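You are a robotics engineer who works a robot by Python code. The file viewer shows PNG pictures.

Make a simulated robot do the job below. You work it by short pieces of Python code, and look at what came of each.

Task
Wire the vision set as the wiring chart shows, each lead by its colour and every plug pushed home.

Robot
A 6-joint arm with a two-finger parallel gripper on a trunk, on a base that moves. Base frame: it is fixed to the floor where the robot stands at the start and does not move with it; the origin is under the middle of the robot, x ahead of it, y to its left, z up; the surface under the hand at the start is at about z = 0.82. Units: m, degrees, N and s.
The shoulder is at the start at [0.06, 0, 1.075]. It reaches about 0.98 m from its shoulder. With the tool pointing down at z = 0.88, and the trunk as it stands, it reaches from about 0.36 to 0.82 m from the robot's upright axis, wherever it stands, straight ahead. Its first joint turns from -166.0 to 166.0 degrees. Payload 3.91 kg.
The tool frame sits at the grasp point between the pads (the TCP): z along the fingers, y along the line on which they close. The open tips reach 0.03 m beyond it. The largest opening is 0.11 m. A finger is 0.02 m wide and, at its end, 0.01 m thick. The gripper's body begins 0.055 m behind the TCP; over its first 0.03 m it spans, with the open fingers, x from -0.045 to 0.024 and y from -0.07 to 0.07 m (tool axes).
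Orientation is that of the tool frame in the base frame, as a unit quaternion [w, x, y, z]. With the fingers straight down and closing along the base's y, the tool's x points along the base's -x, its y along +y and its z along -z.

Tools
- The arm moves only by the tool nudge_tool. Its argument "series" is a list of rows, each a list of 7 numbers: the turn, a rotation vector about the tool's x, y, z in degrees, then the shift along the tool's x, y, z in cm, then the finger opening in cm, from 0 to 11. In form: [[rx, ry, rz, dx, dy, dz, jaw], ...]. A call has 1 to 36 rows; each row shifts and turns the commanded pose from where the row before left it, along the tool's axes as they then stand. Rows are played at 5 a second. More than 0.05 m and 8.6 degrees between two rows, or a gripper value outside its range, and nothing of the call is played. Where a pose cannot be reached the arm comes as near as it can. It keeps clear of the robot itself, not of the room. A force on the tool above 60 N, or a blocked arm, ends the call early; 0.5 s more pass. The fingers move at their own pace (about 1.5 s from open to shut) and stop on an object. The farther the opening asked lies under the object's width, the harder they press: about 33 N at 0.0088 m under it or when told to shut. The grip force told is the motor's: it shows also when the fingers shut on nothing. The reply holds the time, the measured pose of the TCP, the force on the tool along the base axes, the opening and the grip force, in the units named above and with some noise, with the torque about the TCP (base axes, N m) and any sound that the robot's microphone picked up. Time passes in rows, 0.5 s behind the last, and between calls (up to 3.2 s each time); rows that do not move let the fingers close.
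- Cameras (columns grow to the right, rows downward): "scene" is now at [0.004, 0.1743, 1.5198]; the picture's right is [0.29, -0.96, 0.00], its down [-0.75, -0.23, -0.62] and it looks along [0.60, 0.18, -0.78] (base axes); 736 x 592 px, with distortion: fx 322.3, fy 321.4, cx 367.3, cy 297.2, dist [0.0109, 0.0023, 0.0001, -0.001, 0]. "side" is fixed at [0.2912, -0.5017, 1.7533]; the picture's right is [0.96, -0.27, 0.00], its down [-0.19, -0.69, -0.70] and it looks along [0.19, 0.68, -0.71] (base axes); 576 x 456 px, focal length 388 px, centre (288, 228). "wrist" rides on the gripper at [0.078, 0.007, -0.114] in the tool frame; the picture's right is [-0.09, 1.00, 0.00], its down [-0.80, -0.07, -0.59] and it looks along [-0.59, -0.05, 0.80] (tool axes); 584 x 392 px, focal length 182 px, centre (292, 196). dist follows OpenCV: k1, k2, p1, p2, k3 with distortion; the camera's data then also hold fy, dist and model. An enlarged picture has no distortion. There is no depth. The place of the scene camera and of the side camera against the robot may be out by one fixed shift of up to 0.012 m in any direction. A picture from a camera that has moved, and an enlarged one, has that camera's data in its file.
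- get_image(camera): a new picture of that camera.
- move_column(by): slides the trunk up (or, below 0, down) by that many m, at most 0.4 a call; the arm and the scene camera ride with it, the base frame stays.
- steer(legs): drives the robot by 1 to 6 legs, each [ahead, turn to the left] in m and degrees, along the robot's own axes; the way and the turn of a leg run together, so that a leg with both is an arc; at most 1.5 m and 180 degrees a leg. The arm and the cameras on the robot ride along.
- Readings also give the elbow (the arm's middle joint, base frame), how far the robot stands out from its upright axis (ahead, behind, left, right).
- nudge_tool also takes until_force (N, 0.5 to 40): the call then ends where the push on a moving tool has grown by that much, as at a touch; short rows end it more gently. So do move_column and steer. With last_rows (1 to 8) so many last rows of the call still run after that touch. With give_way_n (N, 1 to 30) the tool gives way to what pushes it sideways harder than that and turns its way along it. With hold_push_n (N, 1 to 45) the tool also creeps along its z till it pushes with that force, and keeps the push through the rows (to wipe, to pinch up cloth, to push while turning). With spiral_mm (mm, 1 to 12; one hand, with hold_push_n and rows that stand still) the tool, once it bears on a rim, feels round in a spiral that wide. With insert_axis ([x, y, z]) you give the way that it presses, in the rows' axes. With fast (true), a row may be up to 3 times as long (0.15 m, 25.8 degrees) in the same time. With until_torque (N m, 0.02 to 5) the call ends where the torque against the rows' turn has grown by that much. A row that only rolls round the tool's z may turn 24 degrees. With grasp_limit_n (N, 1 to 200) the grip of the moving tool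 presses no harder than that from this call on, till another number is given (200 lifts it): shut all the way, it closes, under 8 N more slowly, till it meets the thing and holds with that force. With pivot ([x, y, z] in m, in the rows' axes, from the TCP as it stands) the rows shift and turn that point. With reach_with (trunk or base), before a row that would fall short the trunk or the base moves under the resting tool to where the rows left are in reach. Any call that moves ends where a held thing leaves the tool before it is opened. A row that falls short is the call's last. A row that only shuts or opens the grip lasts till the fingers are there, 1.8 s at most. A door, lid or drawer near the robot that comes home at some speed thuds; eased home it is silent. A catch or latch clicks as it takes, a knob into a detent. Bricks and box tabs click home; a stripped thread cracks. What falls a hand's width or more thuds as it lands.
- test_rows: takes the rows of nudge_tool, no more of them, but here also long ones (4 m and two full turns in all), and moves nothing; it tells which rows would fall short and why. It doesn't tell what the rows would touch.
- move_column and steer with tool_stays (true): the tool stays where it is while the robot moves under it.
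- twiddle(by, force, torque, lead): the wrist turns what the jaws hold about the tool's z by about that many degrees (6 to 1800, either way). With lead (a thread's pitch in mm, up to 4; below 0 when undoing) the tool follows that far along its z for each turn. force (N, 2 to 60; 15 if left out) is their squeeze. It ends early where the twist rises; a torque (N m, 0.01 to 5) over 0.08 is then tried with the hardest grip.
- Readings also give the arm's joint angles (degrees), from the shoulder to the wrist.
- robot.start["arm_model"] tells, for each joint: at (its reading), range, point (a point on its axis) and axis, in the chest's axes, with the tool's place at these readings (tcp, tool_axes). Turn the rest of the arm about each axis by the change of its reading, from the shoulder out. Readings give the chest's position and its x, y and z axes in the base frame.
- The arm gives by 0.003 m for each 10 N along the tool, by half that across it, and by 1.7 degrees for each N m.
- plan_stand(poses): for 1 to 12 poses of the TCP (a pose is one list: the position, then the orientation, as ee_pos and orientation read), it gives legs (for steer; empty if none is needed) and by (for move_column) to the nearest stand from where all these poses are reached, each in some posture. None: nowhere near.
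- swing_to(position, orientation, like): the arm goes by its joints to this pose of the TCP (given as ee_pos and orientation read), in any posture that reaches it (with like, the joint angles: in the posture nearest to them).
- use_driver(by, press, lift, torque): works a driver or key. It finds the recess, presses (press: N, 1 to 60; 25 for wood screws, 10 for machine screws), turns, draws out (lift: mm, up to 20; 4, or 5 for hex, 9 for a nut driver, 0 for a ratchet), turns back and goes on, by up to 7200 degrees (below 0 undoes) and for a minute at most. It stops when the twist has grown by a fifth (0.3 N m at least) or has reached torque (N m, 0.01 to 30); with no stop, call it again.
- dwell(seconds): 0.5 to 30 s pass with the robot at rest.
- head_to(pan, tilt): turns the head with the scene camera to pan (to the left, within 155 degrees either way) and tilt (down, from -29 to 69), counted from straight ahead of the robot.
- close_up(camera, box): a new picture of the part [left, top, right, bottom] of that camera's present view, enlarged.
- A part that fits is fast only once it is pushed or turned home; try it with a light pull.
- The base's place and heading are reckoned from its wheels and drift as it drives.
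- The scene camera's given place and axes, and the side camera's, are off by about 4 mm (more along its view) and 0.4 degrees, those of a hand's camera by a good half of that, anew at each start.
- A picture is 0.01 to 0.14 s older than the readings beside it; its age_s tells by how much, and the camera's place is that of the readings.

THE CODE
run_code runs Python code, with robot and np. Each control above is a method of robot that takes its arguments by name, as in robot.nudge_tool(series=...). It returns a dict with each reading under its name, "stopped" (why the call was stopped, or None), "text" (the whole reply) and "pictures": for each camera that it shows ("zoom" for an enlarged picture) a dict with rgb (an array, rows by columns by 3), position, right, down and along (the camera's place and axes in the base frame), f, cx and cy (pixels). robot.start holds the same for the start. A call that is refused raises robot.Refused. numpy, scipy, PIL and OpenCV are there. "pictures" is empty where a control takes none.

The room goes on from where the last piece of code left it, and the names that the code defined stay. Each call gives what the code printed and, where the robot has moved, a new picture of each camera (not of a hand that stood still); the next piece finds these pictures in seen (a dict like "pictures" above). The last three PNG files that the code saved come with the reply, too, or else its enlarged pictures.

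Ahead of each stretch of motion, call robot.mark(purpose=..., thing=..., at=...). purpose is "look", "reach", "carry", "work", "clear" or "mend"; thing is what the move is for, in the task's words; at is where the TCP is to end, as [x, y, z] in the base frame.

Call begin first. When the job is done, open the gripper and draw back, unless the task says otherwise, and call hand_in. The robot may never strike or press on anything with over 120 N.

Request:
begin()

```text
The code runs in /workdir/runs/start0.
time_s: 0.0
ee_pos: [0.339, 0.2649, 1.2067]
orientation: [-0.001, 0.0, 1.0, 0.0]
wrist_force: [0.2, -0.3, 0.3]
ft_torque: [-0.01, 0.01, 0.0]
opening: 0.1099
gripper_force: 0.1
joint angles: [-43.6, -2.9, 0.0, 108.6, 0.0, 74.3, 43.6]
elbow: [0.0751, 0.0118, 1.4741]
trunk travel left (down, up): [-0.5, 0.11]
robot x, y, heading: [0.0008, -0.0012, 0.1]
stands out: [0.393, 0.26, 0.335, 0.263]
chest position: [0.0008, -0.0001, 1.0758]
chest axes: [[1.0, 0.0, 0.0], [0.0, 1.0, 0.0], [0.0, 0.0, 1.0]]
head pan, tilt: [16.8, 51.4]
at 0 s; pictures: scene, wrist, side
```

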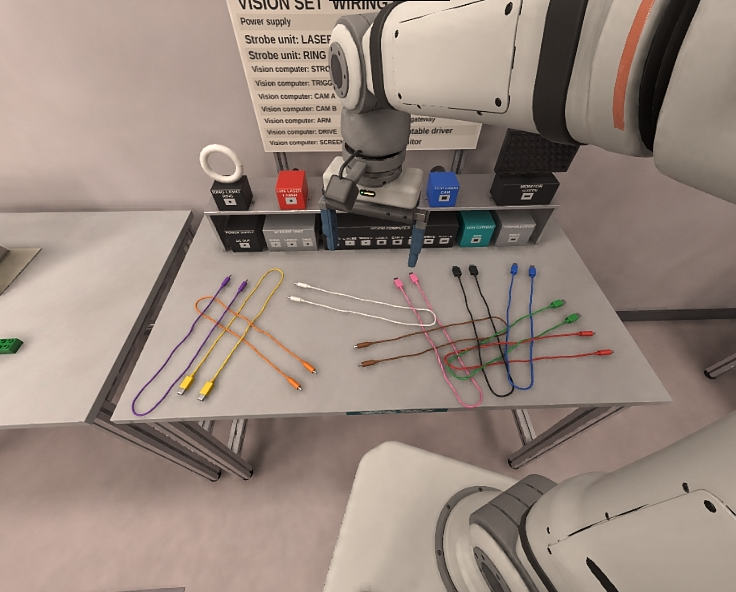

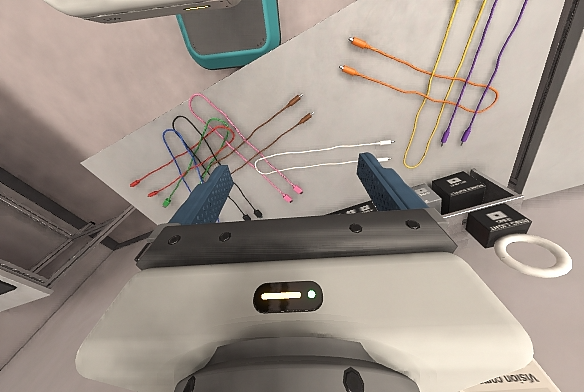

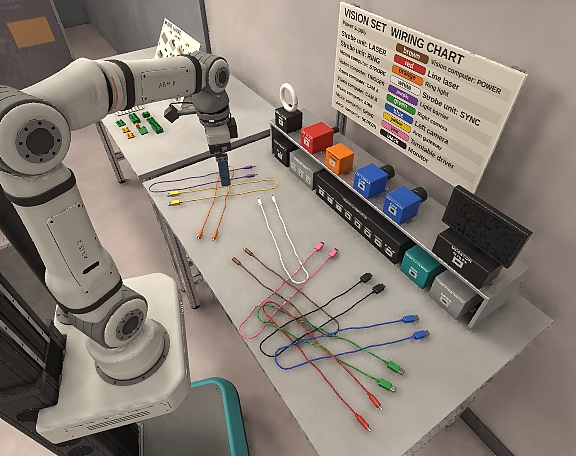

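```python
print(robot.start.keys())
for k,v in robot.start.items():
    if k!='pictures': print(k, v)
for c,p in robot.start['pictures'].items():
    print(c,{k:(v if k!='rgb' else v.shape) for k,v in p.items()})
r=robot.close_up(camera='side',box=[320,0,540,200])
r=robot.close_up(camera='scene',box=[220,0,500,170])
```

```text
dict_keys(['stopped', 'text', 'time_s', 'ee_pos', 'orientation', 'wrist_force', 'ft_torque', 'opening', 'gripper_force', 'joint angles', 'elbow', 'trunk travel left (down, up)', 'robot x, y, heading', 'stands out', 'chest position', 'chest axes', 'head pan, tilt', 'pictures', 'arm_model'])
stopped None
text time_s: 0.0
ee_pos: [0.339, 0.2649, 1.2067]
orientation: [-0.001, 0.0, 1.0, 0.0]
wrist_force: [0.2, -0.3, 0.3]
ft_torque: [-0.01, 0.01, 0.0]
opening: 0.1099
gripper_force: 0.1
joint angles: [-43.6, -2.9, 0.0, 108.6, 0.0, 74.3, 43.6]
elbow: [0.0751, 0.0118, 1.4741]
trunk travel left (down, up): [-0.5, 0.11]
robot x, y, heading: [0.0008, -0.0012, 0.1]
stands out: [0.393, 0.26, 0.335, 0.263]
chest position: [0.0008, -0.0001, 1.0758]
chest axes: [[1.0, 0.0, 0.0], [0.0, 1.0, 0.0], [0.0, 0.0, 1.0]]
head pan, tilt: [16.8, 51.4]
time_s 0.0
ee_pos [0.339, 0.2649, 1.2067]
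orientation [-0.001, 0.0, 1.0, 0.0]
wrist_force [0.2, -0.3, 0.3]
ft_torque [-0.01, 0.01, 0.0]
opening 0.1099
gripper_force 0.1
joint angles [-43.6, -2.9, 0.0, 108.6, 0.0, 74.3, 43.6]
elbow [0.0751, 0.0118, 1.4741]
trunk travel left (down, up) [-0.5, 0.11]
robot x, y, heading [0.0008, -0.0012, 0.1]
stands out [0.393, 0.26, 0.335, 0.263]
chest position [0.0008, -0.0001, 1.0758]
chest axes [[1.0, 0.0, 0.0], [0.0, 1.0, 0.0], [0.0, 0.0, 1.0]]
head pan, tilt [16.8, 51.4]
arm_model {'at': [-43.63, -2.9, 0.0, 108.64, 0.0, 74.26, 43.63], 'range': [[-164.0, 164.0], [-84.0, 118.0], [0.0, 0.0], [2.0, 147.0], [-164.0, 164.0], [-115.0, 115.0], [-172.0, 172.0]], 'point': [[0.06, 0.0, -0.1598], [0.06, 0.0, 0.0002], [0.0556, -0.0042, 0.12], [0.0727, 0.012, 0.4016], [0.1626, 0.0977, 0.4058], [0.3379, 0.2648, 0.3376], [0.3379, 0.2648, 0.2676]], 'axis': [[0.0, 0.0, -1.0], [-0.69, 0.7238, 0.0], [0.0, 0.0, 0.0], [-0.69, 0.7238, 0.0], [0.6967, 0.6641, -0.2713], [-0.69, 0.7238, 0.0], [0.0, 0.0, -1.0]], 'slides': [False, False, False, False, False, False, False], 'tcp': [0.3379, 0.2648, 0.1326], 'tool_axes': [[-1.0, 0.0, 0.0], [0.0, 1.0, 0.0], [0.0, 0.0, -1.0]]}
scene {'position': array([0.004 , 0.1743, 1.5198]), 'right': array([ 0.2882, -0.9576,  0.    ]), 'down': array([-0.7479, -0.2252, -0.6244]), 'along': array([ 0.5979,  0.18  , -0.7811]), 'f': 322.3, 'cx': 367.3, 'cy': 297.2, 'fy': 321.4, 'dist': array([ 0.0109,  0.0023,  0.0001, -0.001 ,  0.    ]), 'model': 'radial', 'age_s': 0.042, 'rgb': (592, 736, 3)}
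wrist {'position': array([0.2602, 0.2727, 1.3227]), 'right': array([0.09  , 0.9959, 0.0012]), 'down': array([ 0.8005, -0.0731,  0.5949]), 'along': array([ 0.5926, -0.0526, -0.8038]), 'f': 181.6, 'cx': 292.0, 'cy': 196.0, 'age_s': 0.024, 'rgb': (392, 584, 3)}
side {'position': array([ 0.2912, -0.5017,  1.7533]), 'right': array([ 0.9639, -0.2664,  0.    ]), 'down': array([-0.1899, -0.6869, -0.7015]), 'along': array([ 0.1869,  0.6761, -0.7127]), 'f': 387.9, 'cx': 288.0, 'cy': 228.0, 'age_s': 0.085, 'rgb': (456, 576, 3)}
at 0 s; pictures: 002_zoom.png, 003_zoom.png
```

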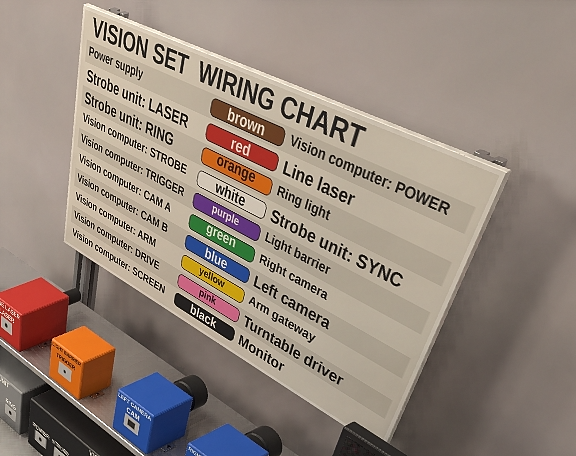

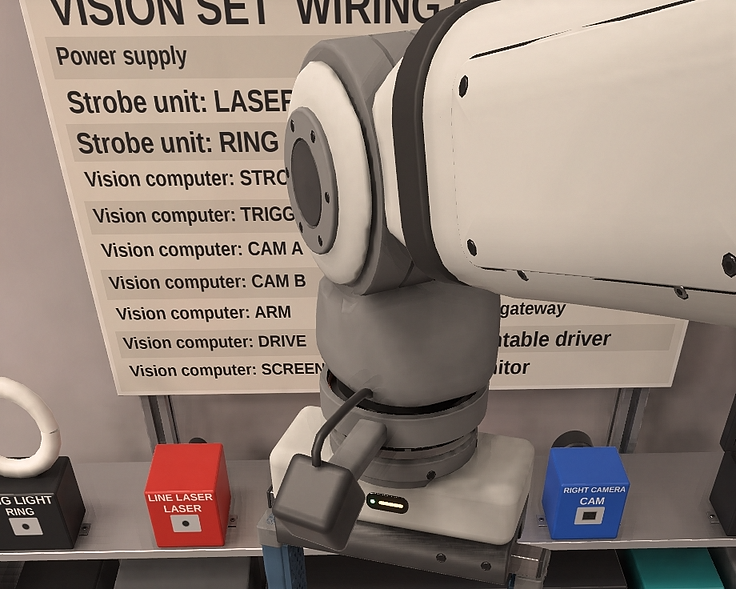

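```python
Z={}
def cu(cam,box,name=None):
    r=robot.close_up(camera=cam,box=box); p=r['pictures']['zoom']
    if name: Z[name]=p
    return p
cu('scene',[200,160,330,265],'sL')
cu('scene',[325,170,455,275],'sM')
cu('scene',[425,160,565,265],'sR')
```

```text
at 0 s; pictures: 004_zoom.png, 005_zoom.png, 006_zoom.png
```

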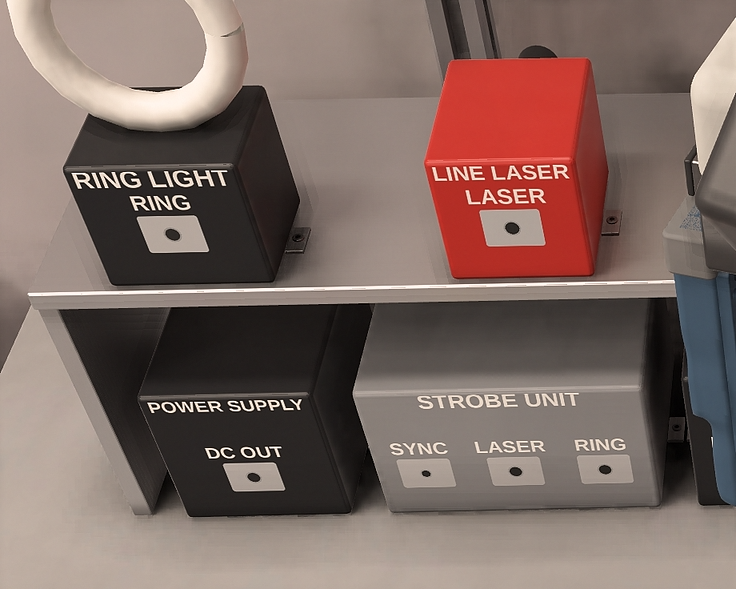

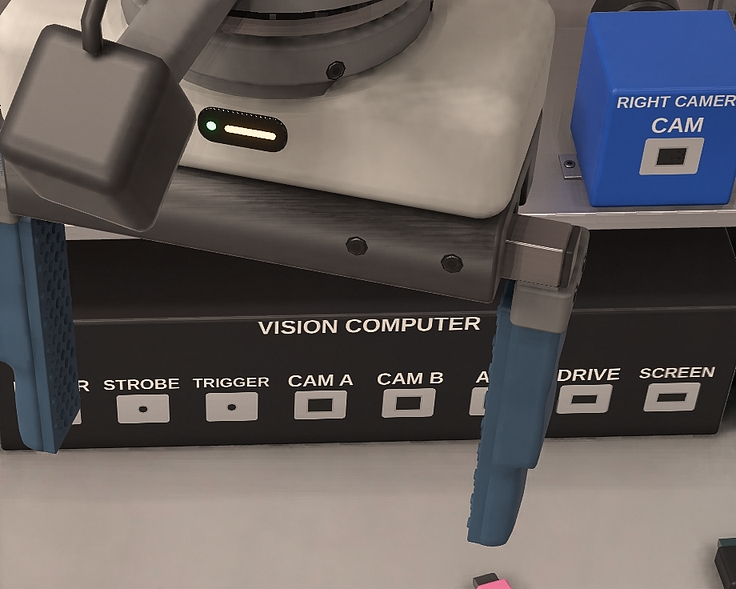

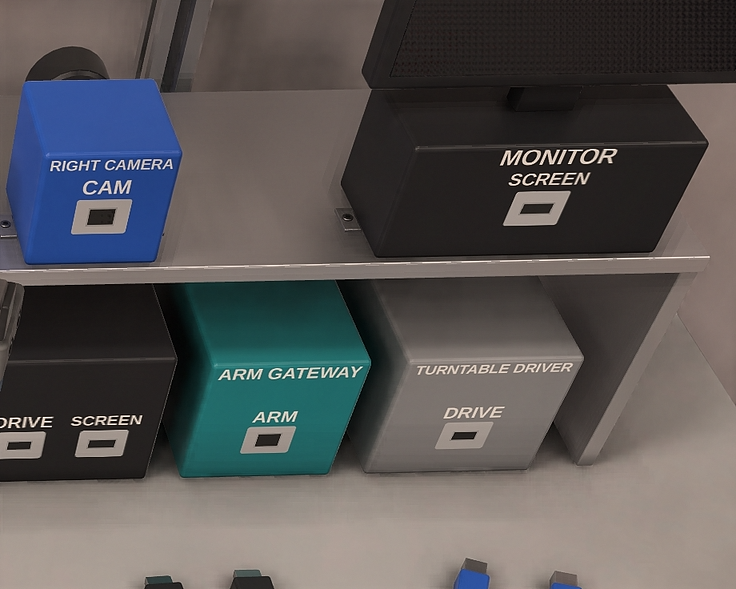

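```python
cu('side',[260,100,360,200],'dL')
cu('side',[315,160,425,270],'dM')
cu('side',[390,220,500,330],'dR')
```

```text
at 0 s; pictures: 007_zoom.png, 008_zoom.png, 009_zoom.png
```

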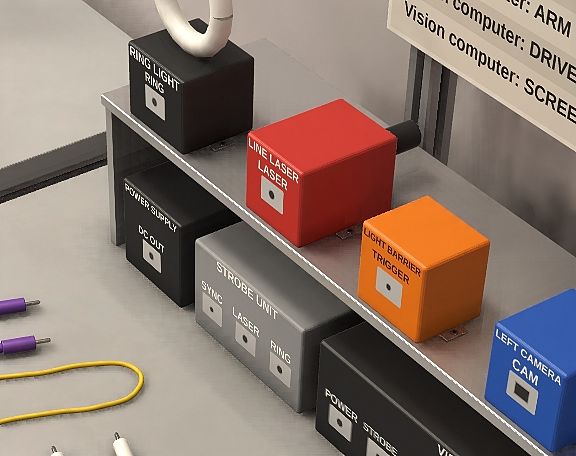

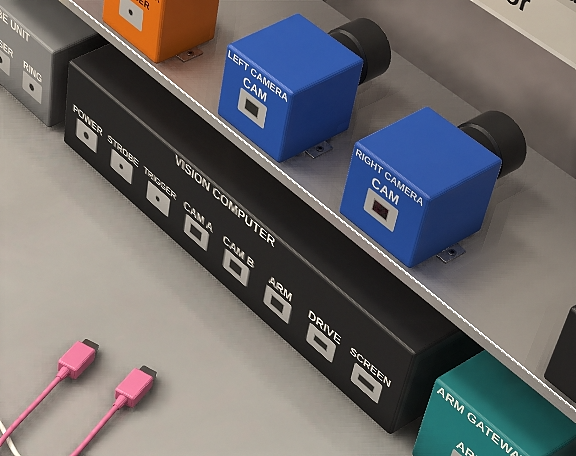

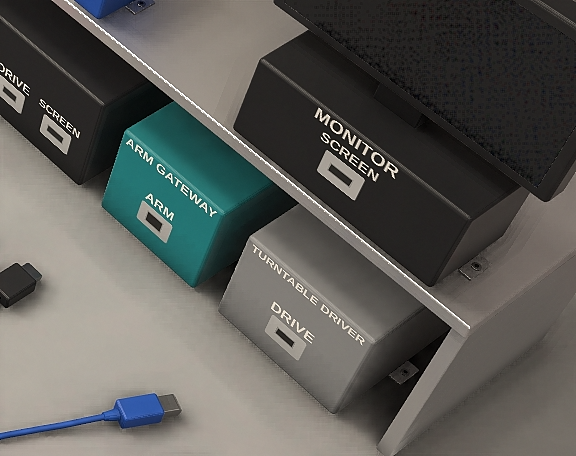

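```python
cu('scene',[120,255,340,425],'cL')
cu('scene',[280,255,480,415],'cM')
cu('scene',[420,255,630,415],'cR')
```

```text
at 0 s; pictures: 010_zoom.png, 011_zoom.png, 012_zoom.png
```

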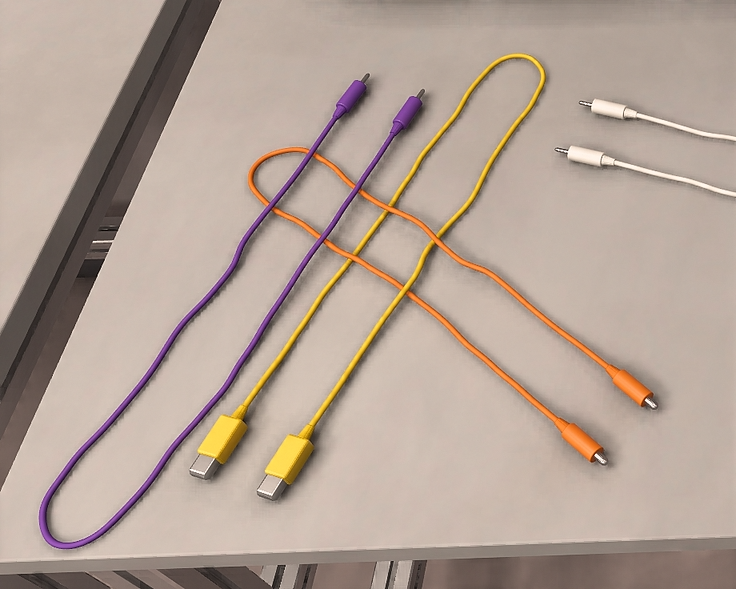

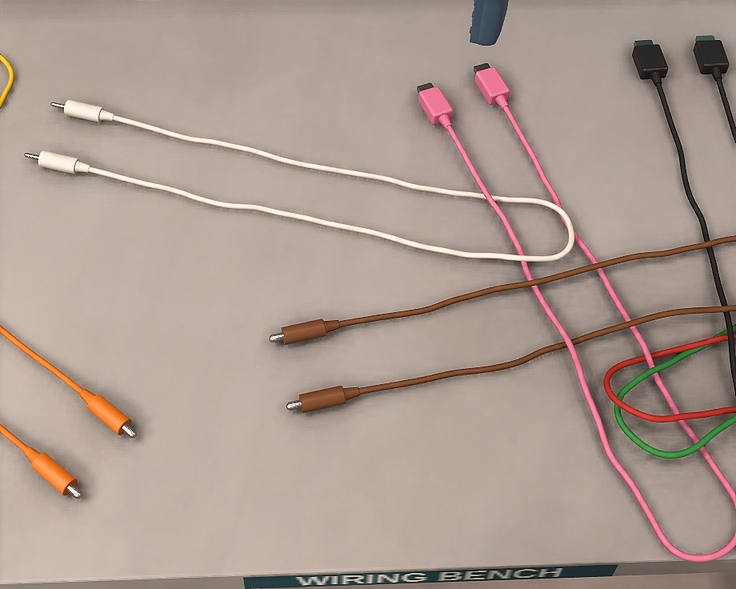

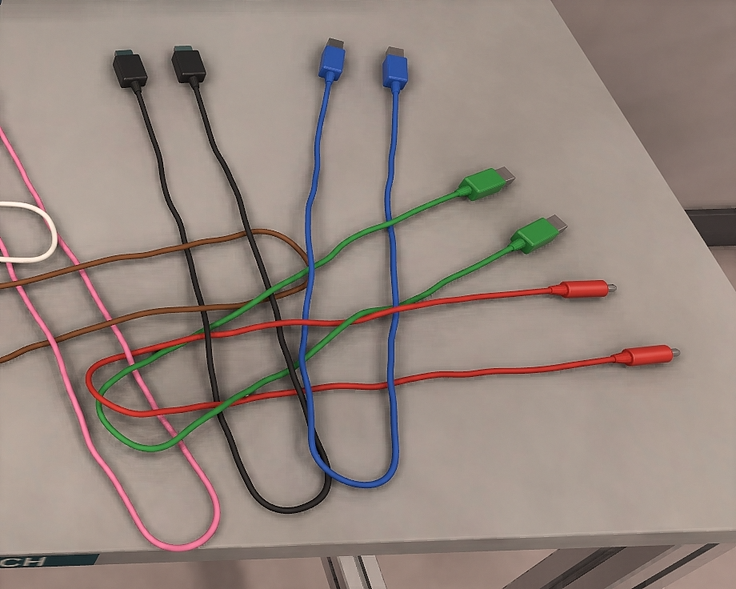

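```python
cu('side',[140,140,300,260],'eL')
cu('side',[220,180,400,330],'eM')
cu('side',[230,265,440,440],'eR')
```

```text
at 0 s; pictures: 013_zoom.png, 014_zoom.png, 015_zoom.png
```

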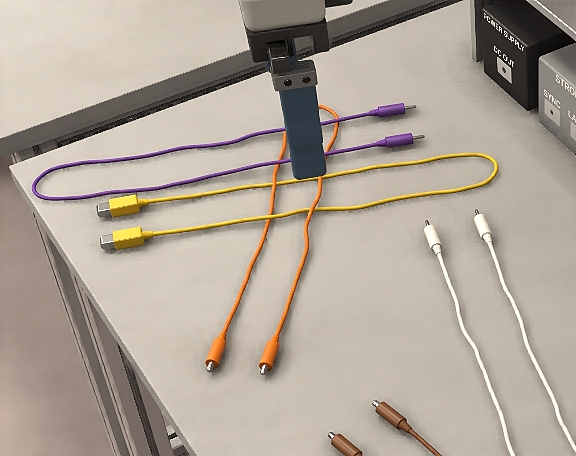

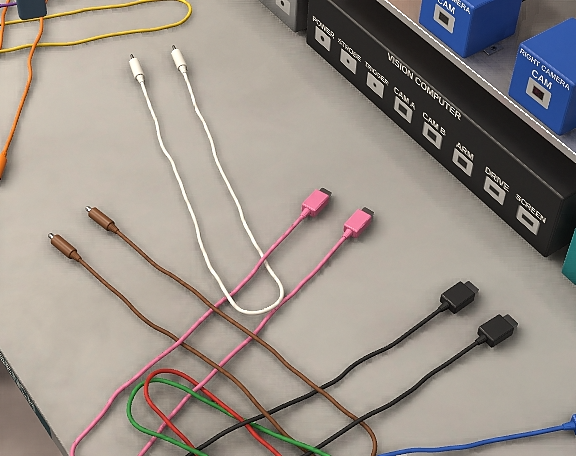

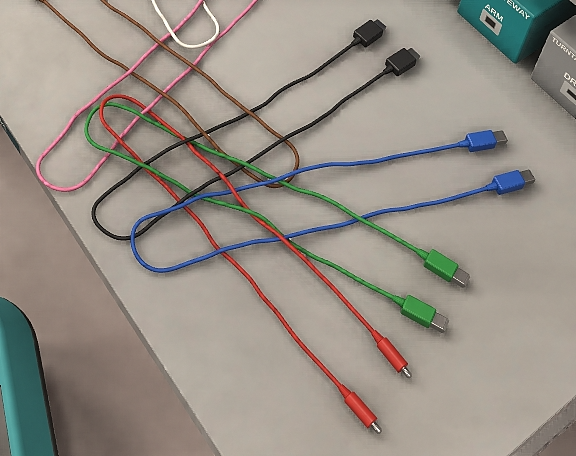

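```python
import cv2
from PIL import Image
from scipy.spatial.transform import Rotation as Rot
np.set_printoptions(precision=4,suppress=True,linewidth=150)
def ray(p,u,v):
    if 'dist' in p and p.get('dist') is not None and np.any(p['dist']):
        K=np.array([[p['f'],0,p['cx']],[0,p.get('fy',p['f']),p['cy']],[0,0,1.]])
        x,y=cv2.undistortPoints(np.array([[[u,v]]],float),K,np.array(p['dist'],float))[0,0]
    else:
        x=(u-p['cx'])/p['f']; y=(v-p['cy'])/p.get('fy',p['f'])
    d=x*np.array(p['right'])+y*np.array(p['down'])+np.array(p['along'])
    return np.array(p['position'],float),d/np.linalg.norm(d)
def tri(*rays):
    A=np.zeros((3,3));b=np.zeros(3)
    for o,d in rays:
        M=np.eye(3)-np.outer(d,d);A+=M;b+=M@o
    X=np.linalg.solve(A,b)
    return X,[np.linalg.norm(np.cross(X-o,d)) for o,d in rays]
def onz(p,u,v,z):
    o,d=ray(p,u,v);return o+d*(z-o[2])/d[2]
def proj(p,X):
    d=np.array(X)-p['position'];z=d@p['along'];x=d@p['right']/z;y=d@p['down']/z
    if 'dist' in p and p.get('dist') is not None:
        k1,k2,p1,p2,k3=p['dist'];r2=x*x+y*y;s=1+k1*r2+k2*r2*r2+k3*r2**3
        x,y=x*s+2*p1*x*y+p2*(r2+2*x*x),y*s+p1*(r2+2*y*y)+2*p2*x*y
    return np.array([p['cx']+p['f']*x,p['cy']+p.get('fy',p['f'])*y])
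print({k:v for k,v in Z['sL'].items() if k!='rgb'})
pairs={'RINGL':(('sL',173,234),('dL',154.5,101)),'LASERL':(('sL',512,228),('dL',272,195)),'PSU':(('sL',253.5,477),('dL',151,256)),
'SYNC':(('sL',426,473),('dL',212,310)),'S_LASER':(('sL',515,471),('dL',245,339)),'S_RING':(('sL',605,469),('dL',280,369)),
'STROBE':(('sM',143,409),('dM',121,166)),'TRIG':(('sM',232,407),('dM',158,199)),'CAMA':(('sM',320,405),('dM',196,233)),'CAMB':(('sM',408,403),('dM',236,268)),
'DRIVE':(('sM',584,399),('dM',321,343)),'SCREEN':(('sM',672,397),('dM',366,383)),'RCAM':(('sR',101,216),('dM',381,209)),
'GATE':(('sR',268,440),('dR',154,222)),'TURN':(('sR',464,435),('dR',285,339)),'MON':(('sR',536,208),('dR',341,176))}
S0={}
for k,(a,b) in pairs.items():
    X,e=tri(ray(Z[a[0]],*a[1:]),ray(Z[b[0]],*b[1:]));S0[k]=X;print(k,X,np.round(e,4))
P=np.array(list(S0.values()))
low=P[P[:,2]<0.9];c=low.mean(0);u,s,vt=np.linalg.svd(low[:,:2]-c[:2]);print(vt,np.degrees(np.arctan2(vt[1,1],vt[1,0])))
```

```text
{'position': array([0.004 , 0.1743, 1.5198]), 'right': array([ 0.2882, -0.9576,  0.    ]), 'down': array([-0.7479, -0.2252, -0.6244]), 'along': array([ 0.5979,  0.18  , -0.7811]), 'f': 1805.6, 'cx': 938.3, 'cy': 768.7, 'age_s': 0.042}
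RINGL [0.6056 0.7376 1.0074] [0.0019 0.0019]
LASERL [0.6573 0.5849 1.0064] [0.0014 0.0014]
PSU [0.6015 0.7426 0.855 ] [0.0017 0.0017]
SYNC [0.6315 0.6545 0.8546] [0.0015 0.0015]
S_LASER [0.6466 0.6087 0.855 ] [0.0015 0.0015]
S_RING [0.662  0.5624 0.8556] [0.0018 0.0018]
STROBE [0.7019 0.4406 0.8561] [0.0017 0.0017]
TRIG [0.7179 0.3947 0.8554] [0.0015 0.0015]
CAMA [0.7334 0.349  0.8551] [0.0013 0.0013]
CAMB [0.7491 0.3034 0.8549] [0.0013 0.0013]
DRIVE [0.7799 0.2117 0.855 ] [0.0013 0.0013]
SCREEN [0.7946 0.1657 0.8556] [0.0012 0.0012]
RCAM [0.7887 0.1935 1.007 ] [0.0012 0.0012]
GATE [0.8259 0.0732 0.8552] [0.0011 0.0011]
TURN [ 0.8634 -0.0366  0.8545] [0.0005 0.0005]
MON [ 0.8617 -0.0212  1.0055] [0.0005 0.0005]
[[ 0.3181 -0.9481]
 [-0.9481 -0.3181]] -161.45382845264746
at 0 s; pictures: none, as the robot has not moved
```

```python
th=np.radians(18.55);F=np.array([np.cos(th),np.sin(th),0]);L=np.array([-np.sin(th),np.cos(th),0]);U=np.array([0,0,1.])
B=np.stack([F,L,U],1)
def b2w(p): return B@np.array(p,float)
def w2b(p): return B.T@np.array(p,float)
for k,v in S0.items(): print(k,w2b(v))
def mosaic(items,fn,cols=3,size=None):
    ims=[]
    for im in items:
        im=Image.fromarray(im) if isinstance(im,np.ndarray) else im
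        if size: im=im.resize(size,Image.LANCZOS)
        ims.append(im)
    w=max(i.width for i in ims);h=max(i.height for i in ims);rows=(len(ims)+cols-1)//cols
    M=Image.new('RGB',(w*min(cols,len(ims)),h*rows))
    for i,im in enumerate(ims): M.paste(im,((i%cols)*w,(i//cols)*h))
    M.save(fn)
sc={'purple':(234,283),'yellow':(196,389),'orange':(302,377),'white':(299,292),'brown':(364,354),'pink':(406,281),'black':(465,271),'blue':(523,270),'green':(566,311),'red':(596,343)}
sd={'purple':(250,174),'yellow':(175,199),'orange':(207,235),'white':(267,201),'brown':(241,257),'pink':(326,250),'black':(372,283),'blue':(415,326),'green':(390,375),'red':(368,412)}
for k in sc:
    u,v=sc[k];cu('scene',[u-35,v-28,u+35,v+28],'s_'+k)
    u,v=sd[k];cu('side',[u-29,v-23,u+29,v+23],'d_'+k)
ks=list(sc)
for j,g in enumerate([ks[:3],ks[3:6],ks[6:]]):
    it=[]
    for k in g: it+= [Z['s_'+k]['rgb'],Z['d_'+k]['rgb']]
    mosaic(it,f'pl{j}.png',cols=2)
print(Z['s_red']['rgb'].shape,Z['d_red']['rgb'].shape,Z['s_red']['f'],Z['d_red']['f'])
```

```text
RINGL [0.8088 0.5066 1.0074]
LASERL [0.8092 0.3454 1.0064]
PSU [0.8065 0.5127 0.855 ]
SYNC [0.8069 0.4196 0.8546]
S_LASER [0.8066 0.3713 0.855 ]
S_RING [0.8065 0.3226 0.8556]
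STROBE [0.8056 0.1944 0.8561]
TRIG [0.8061 0.1458 0.8554]
CAMA [0.8064 0.0976 0.8551]
CAMB [0.8067 0.0493 0.8549]
DRIVE [ 0.8067 -0.0474  0.855 ]
SCREEN [ 0.8061 -0.0957  0.8556]
RCAM [ 0.8092 -0.0675  1.007 ]
GATE [ 0.8063 -0.1933  0.8552]
TURN [ 0.8069 -0.3094  0.8545]
MON [ 0.8102 -0.2942  1.0055]
(589, 736, 3) (456, 576, 3) 3389.0 3845.6
at 0 s; pictures: pl0.png, pl1.png
```

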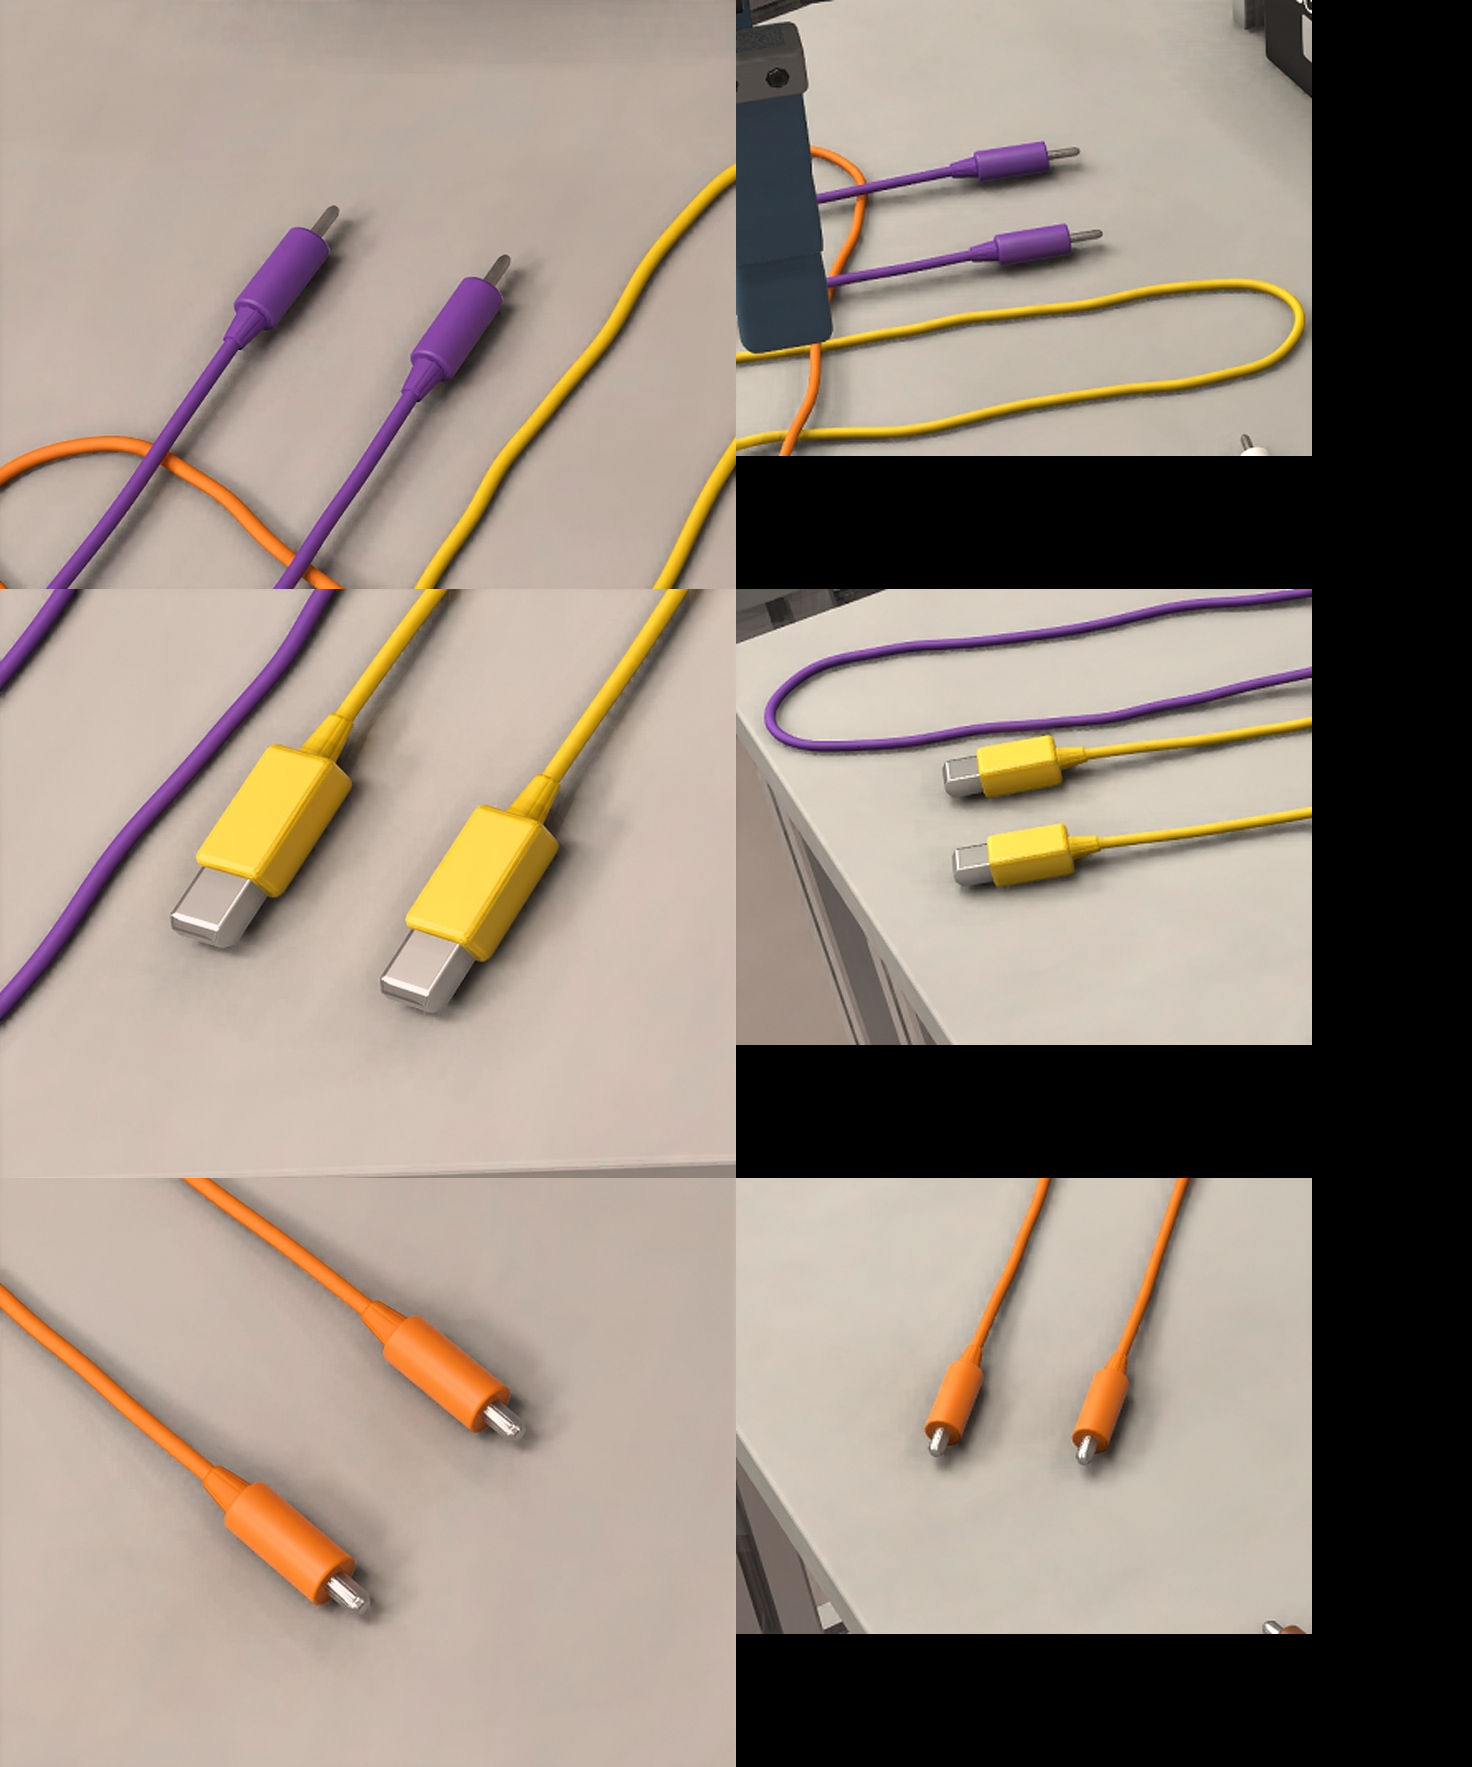

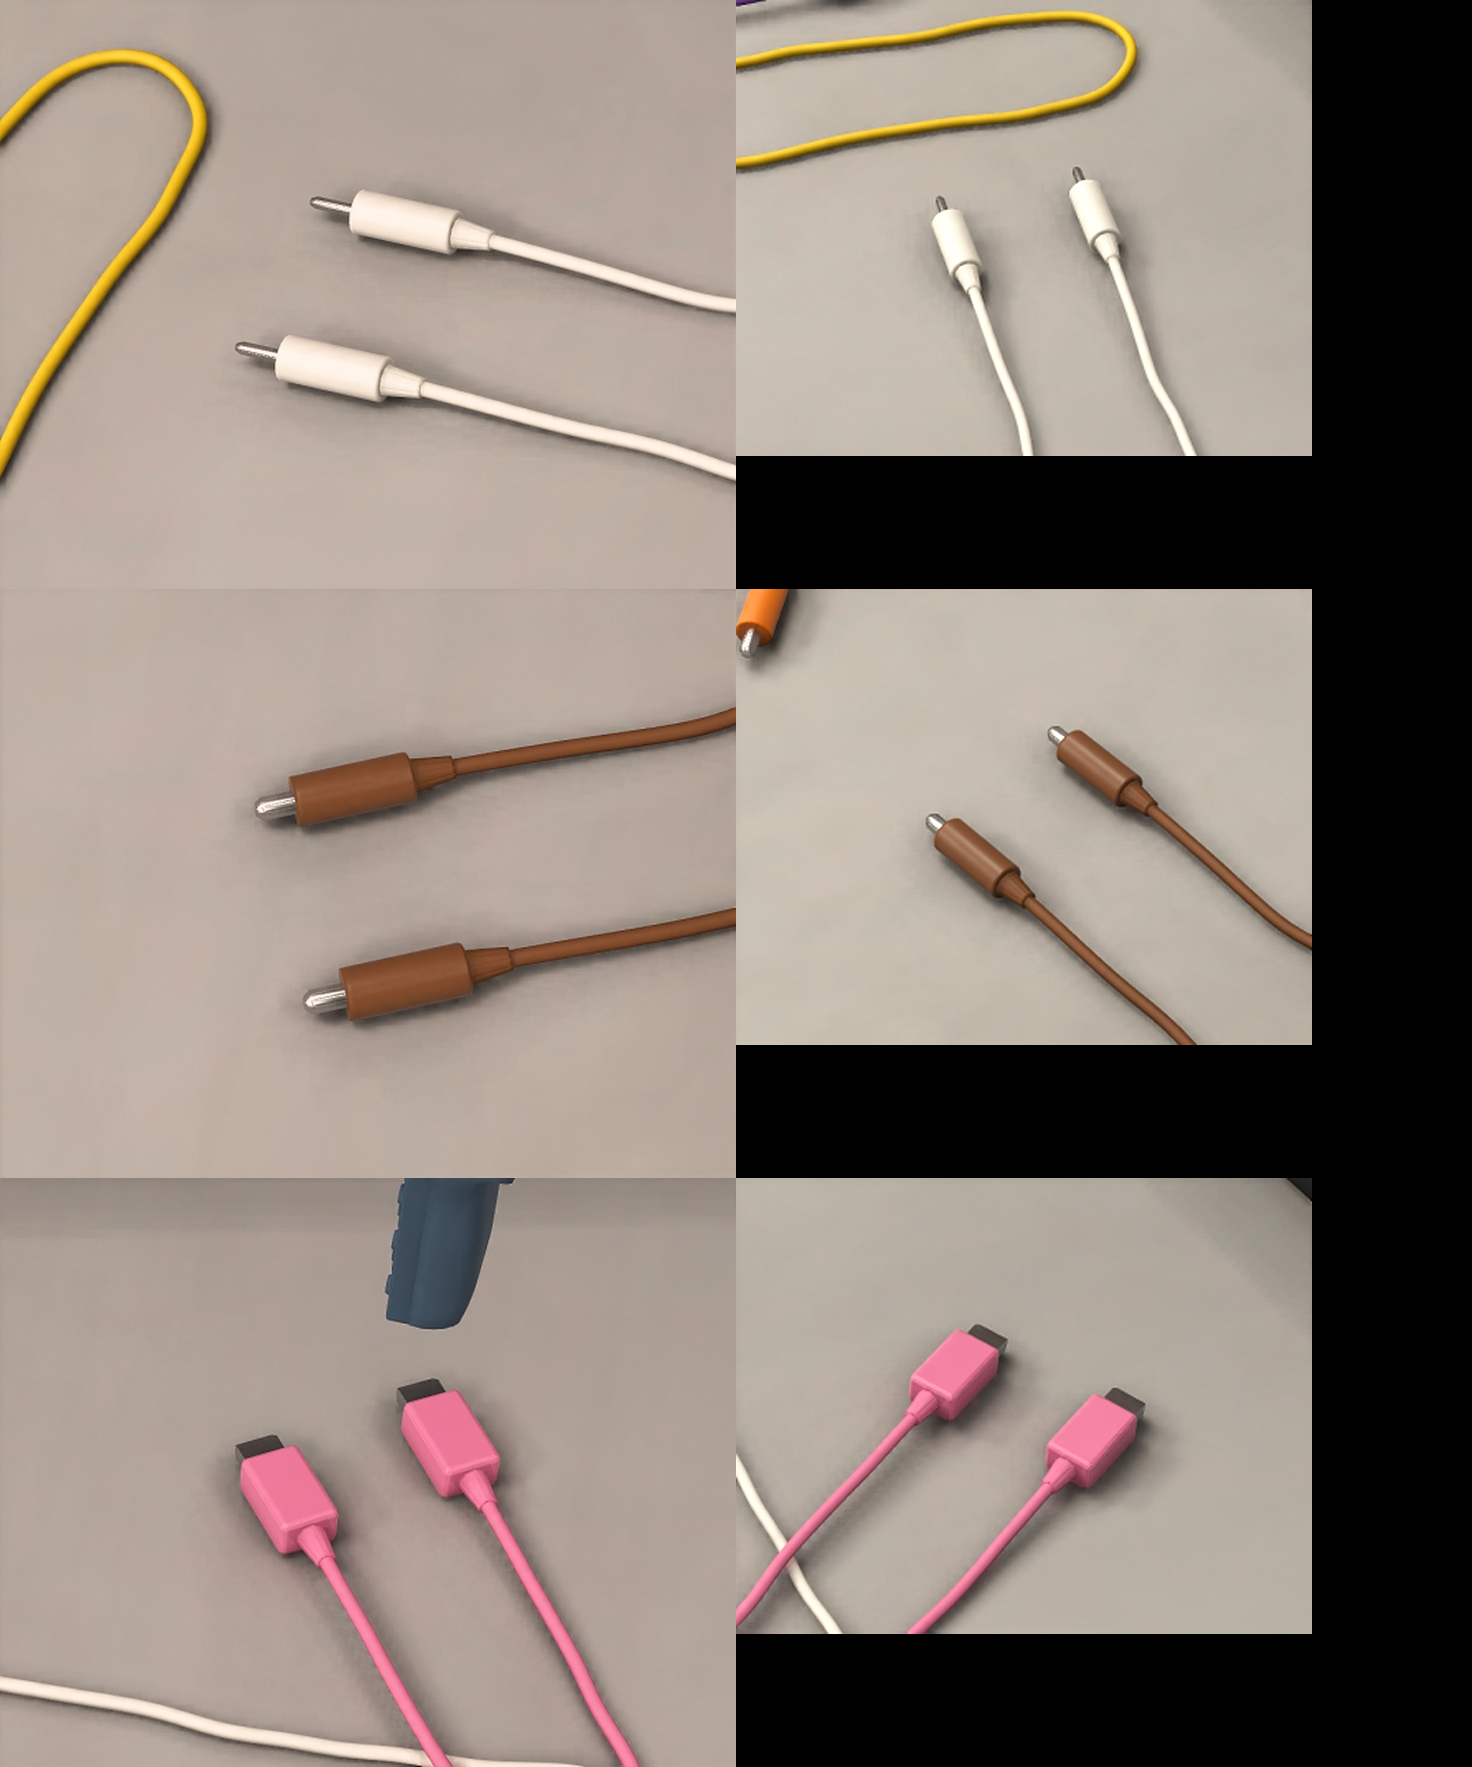

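```python
mosaic([Z['s_black']['rgb'],Z['d_black']['rgb'],Z['s_blue']['rgb'],Z['d_blue']['rgb']],'pa.png',cols=2)
mosaic([Z['s_green']['rgb'],Z['d_green']['rgb'],Z['s_red']['rgb'],Z['d_red']['rgb']],'pb.png',cols=2)
```

```text
at 0 s; pictures: pa.png, pb.png
```

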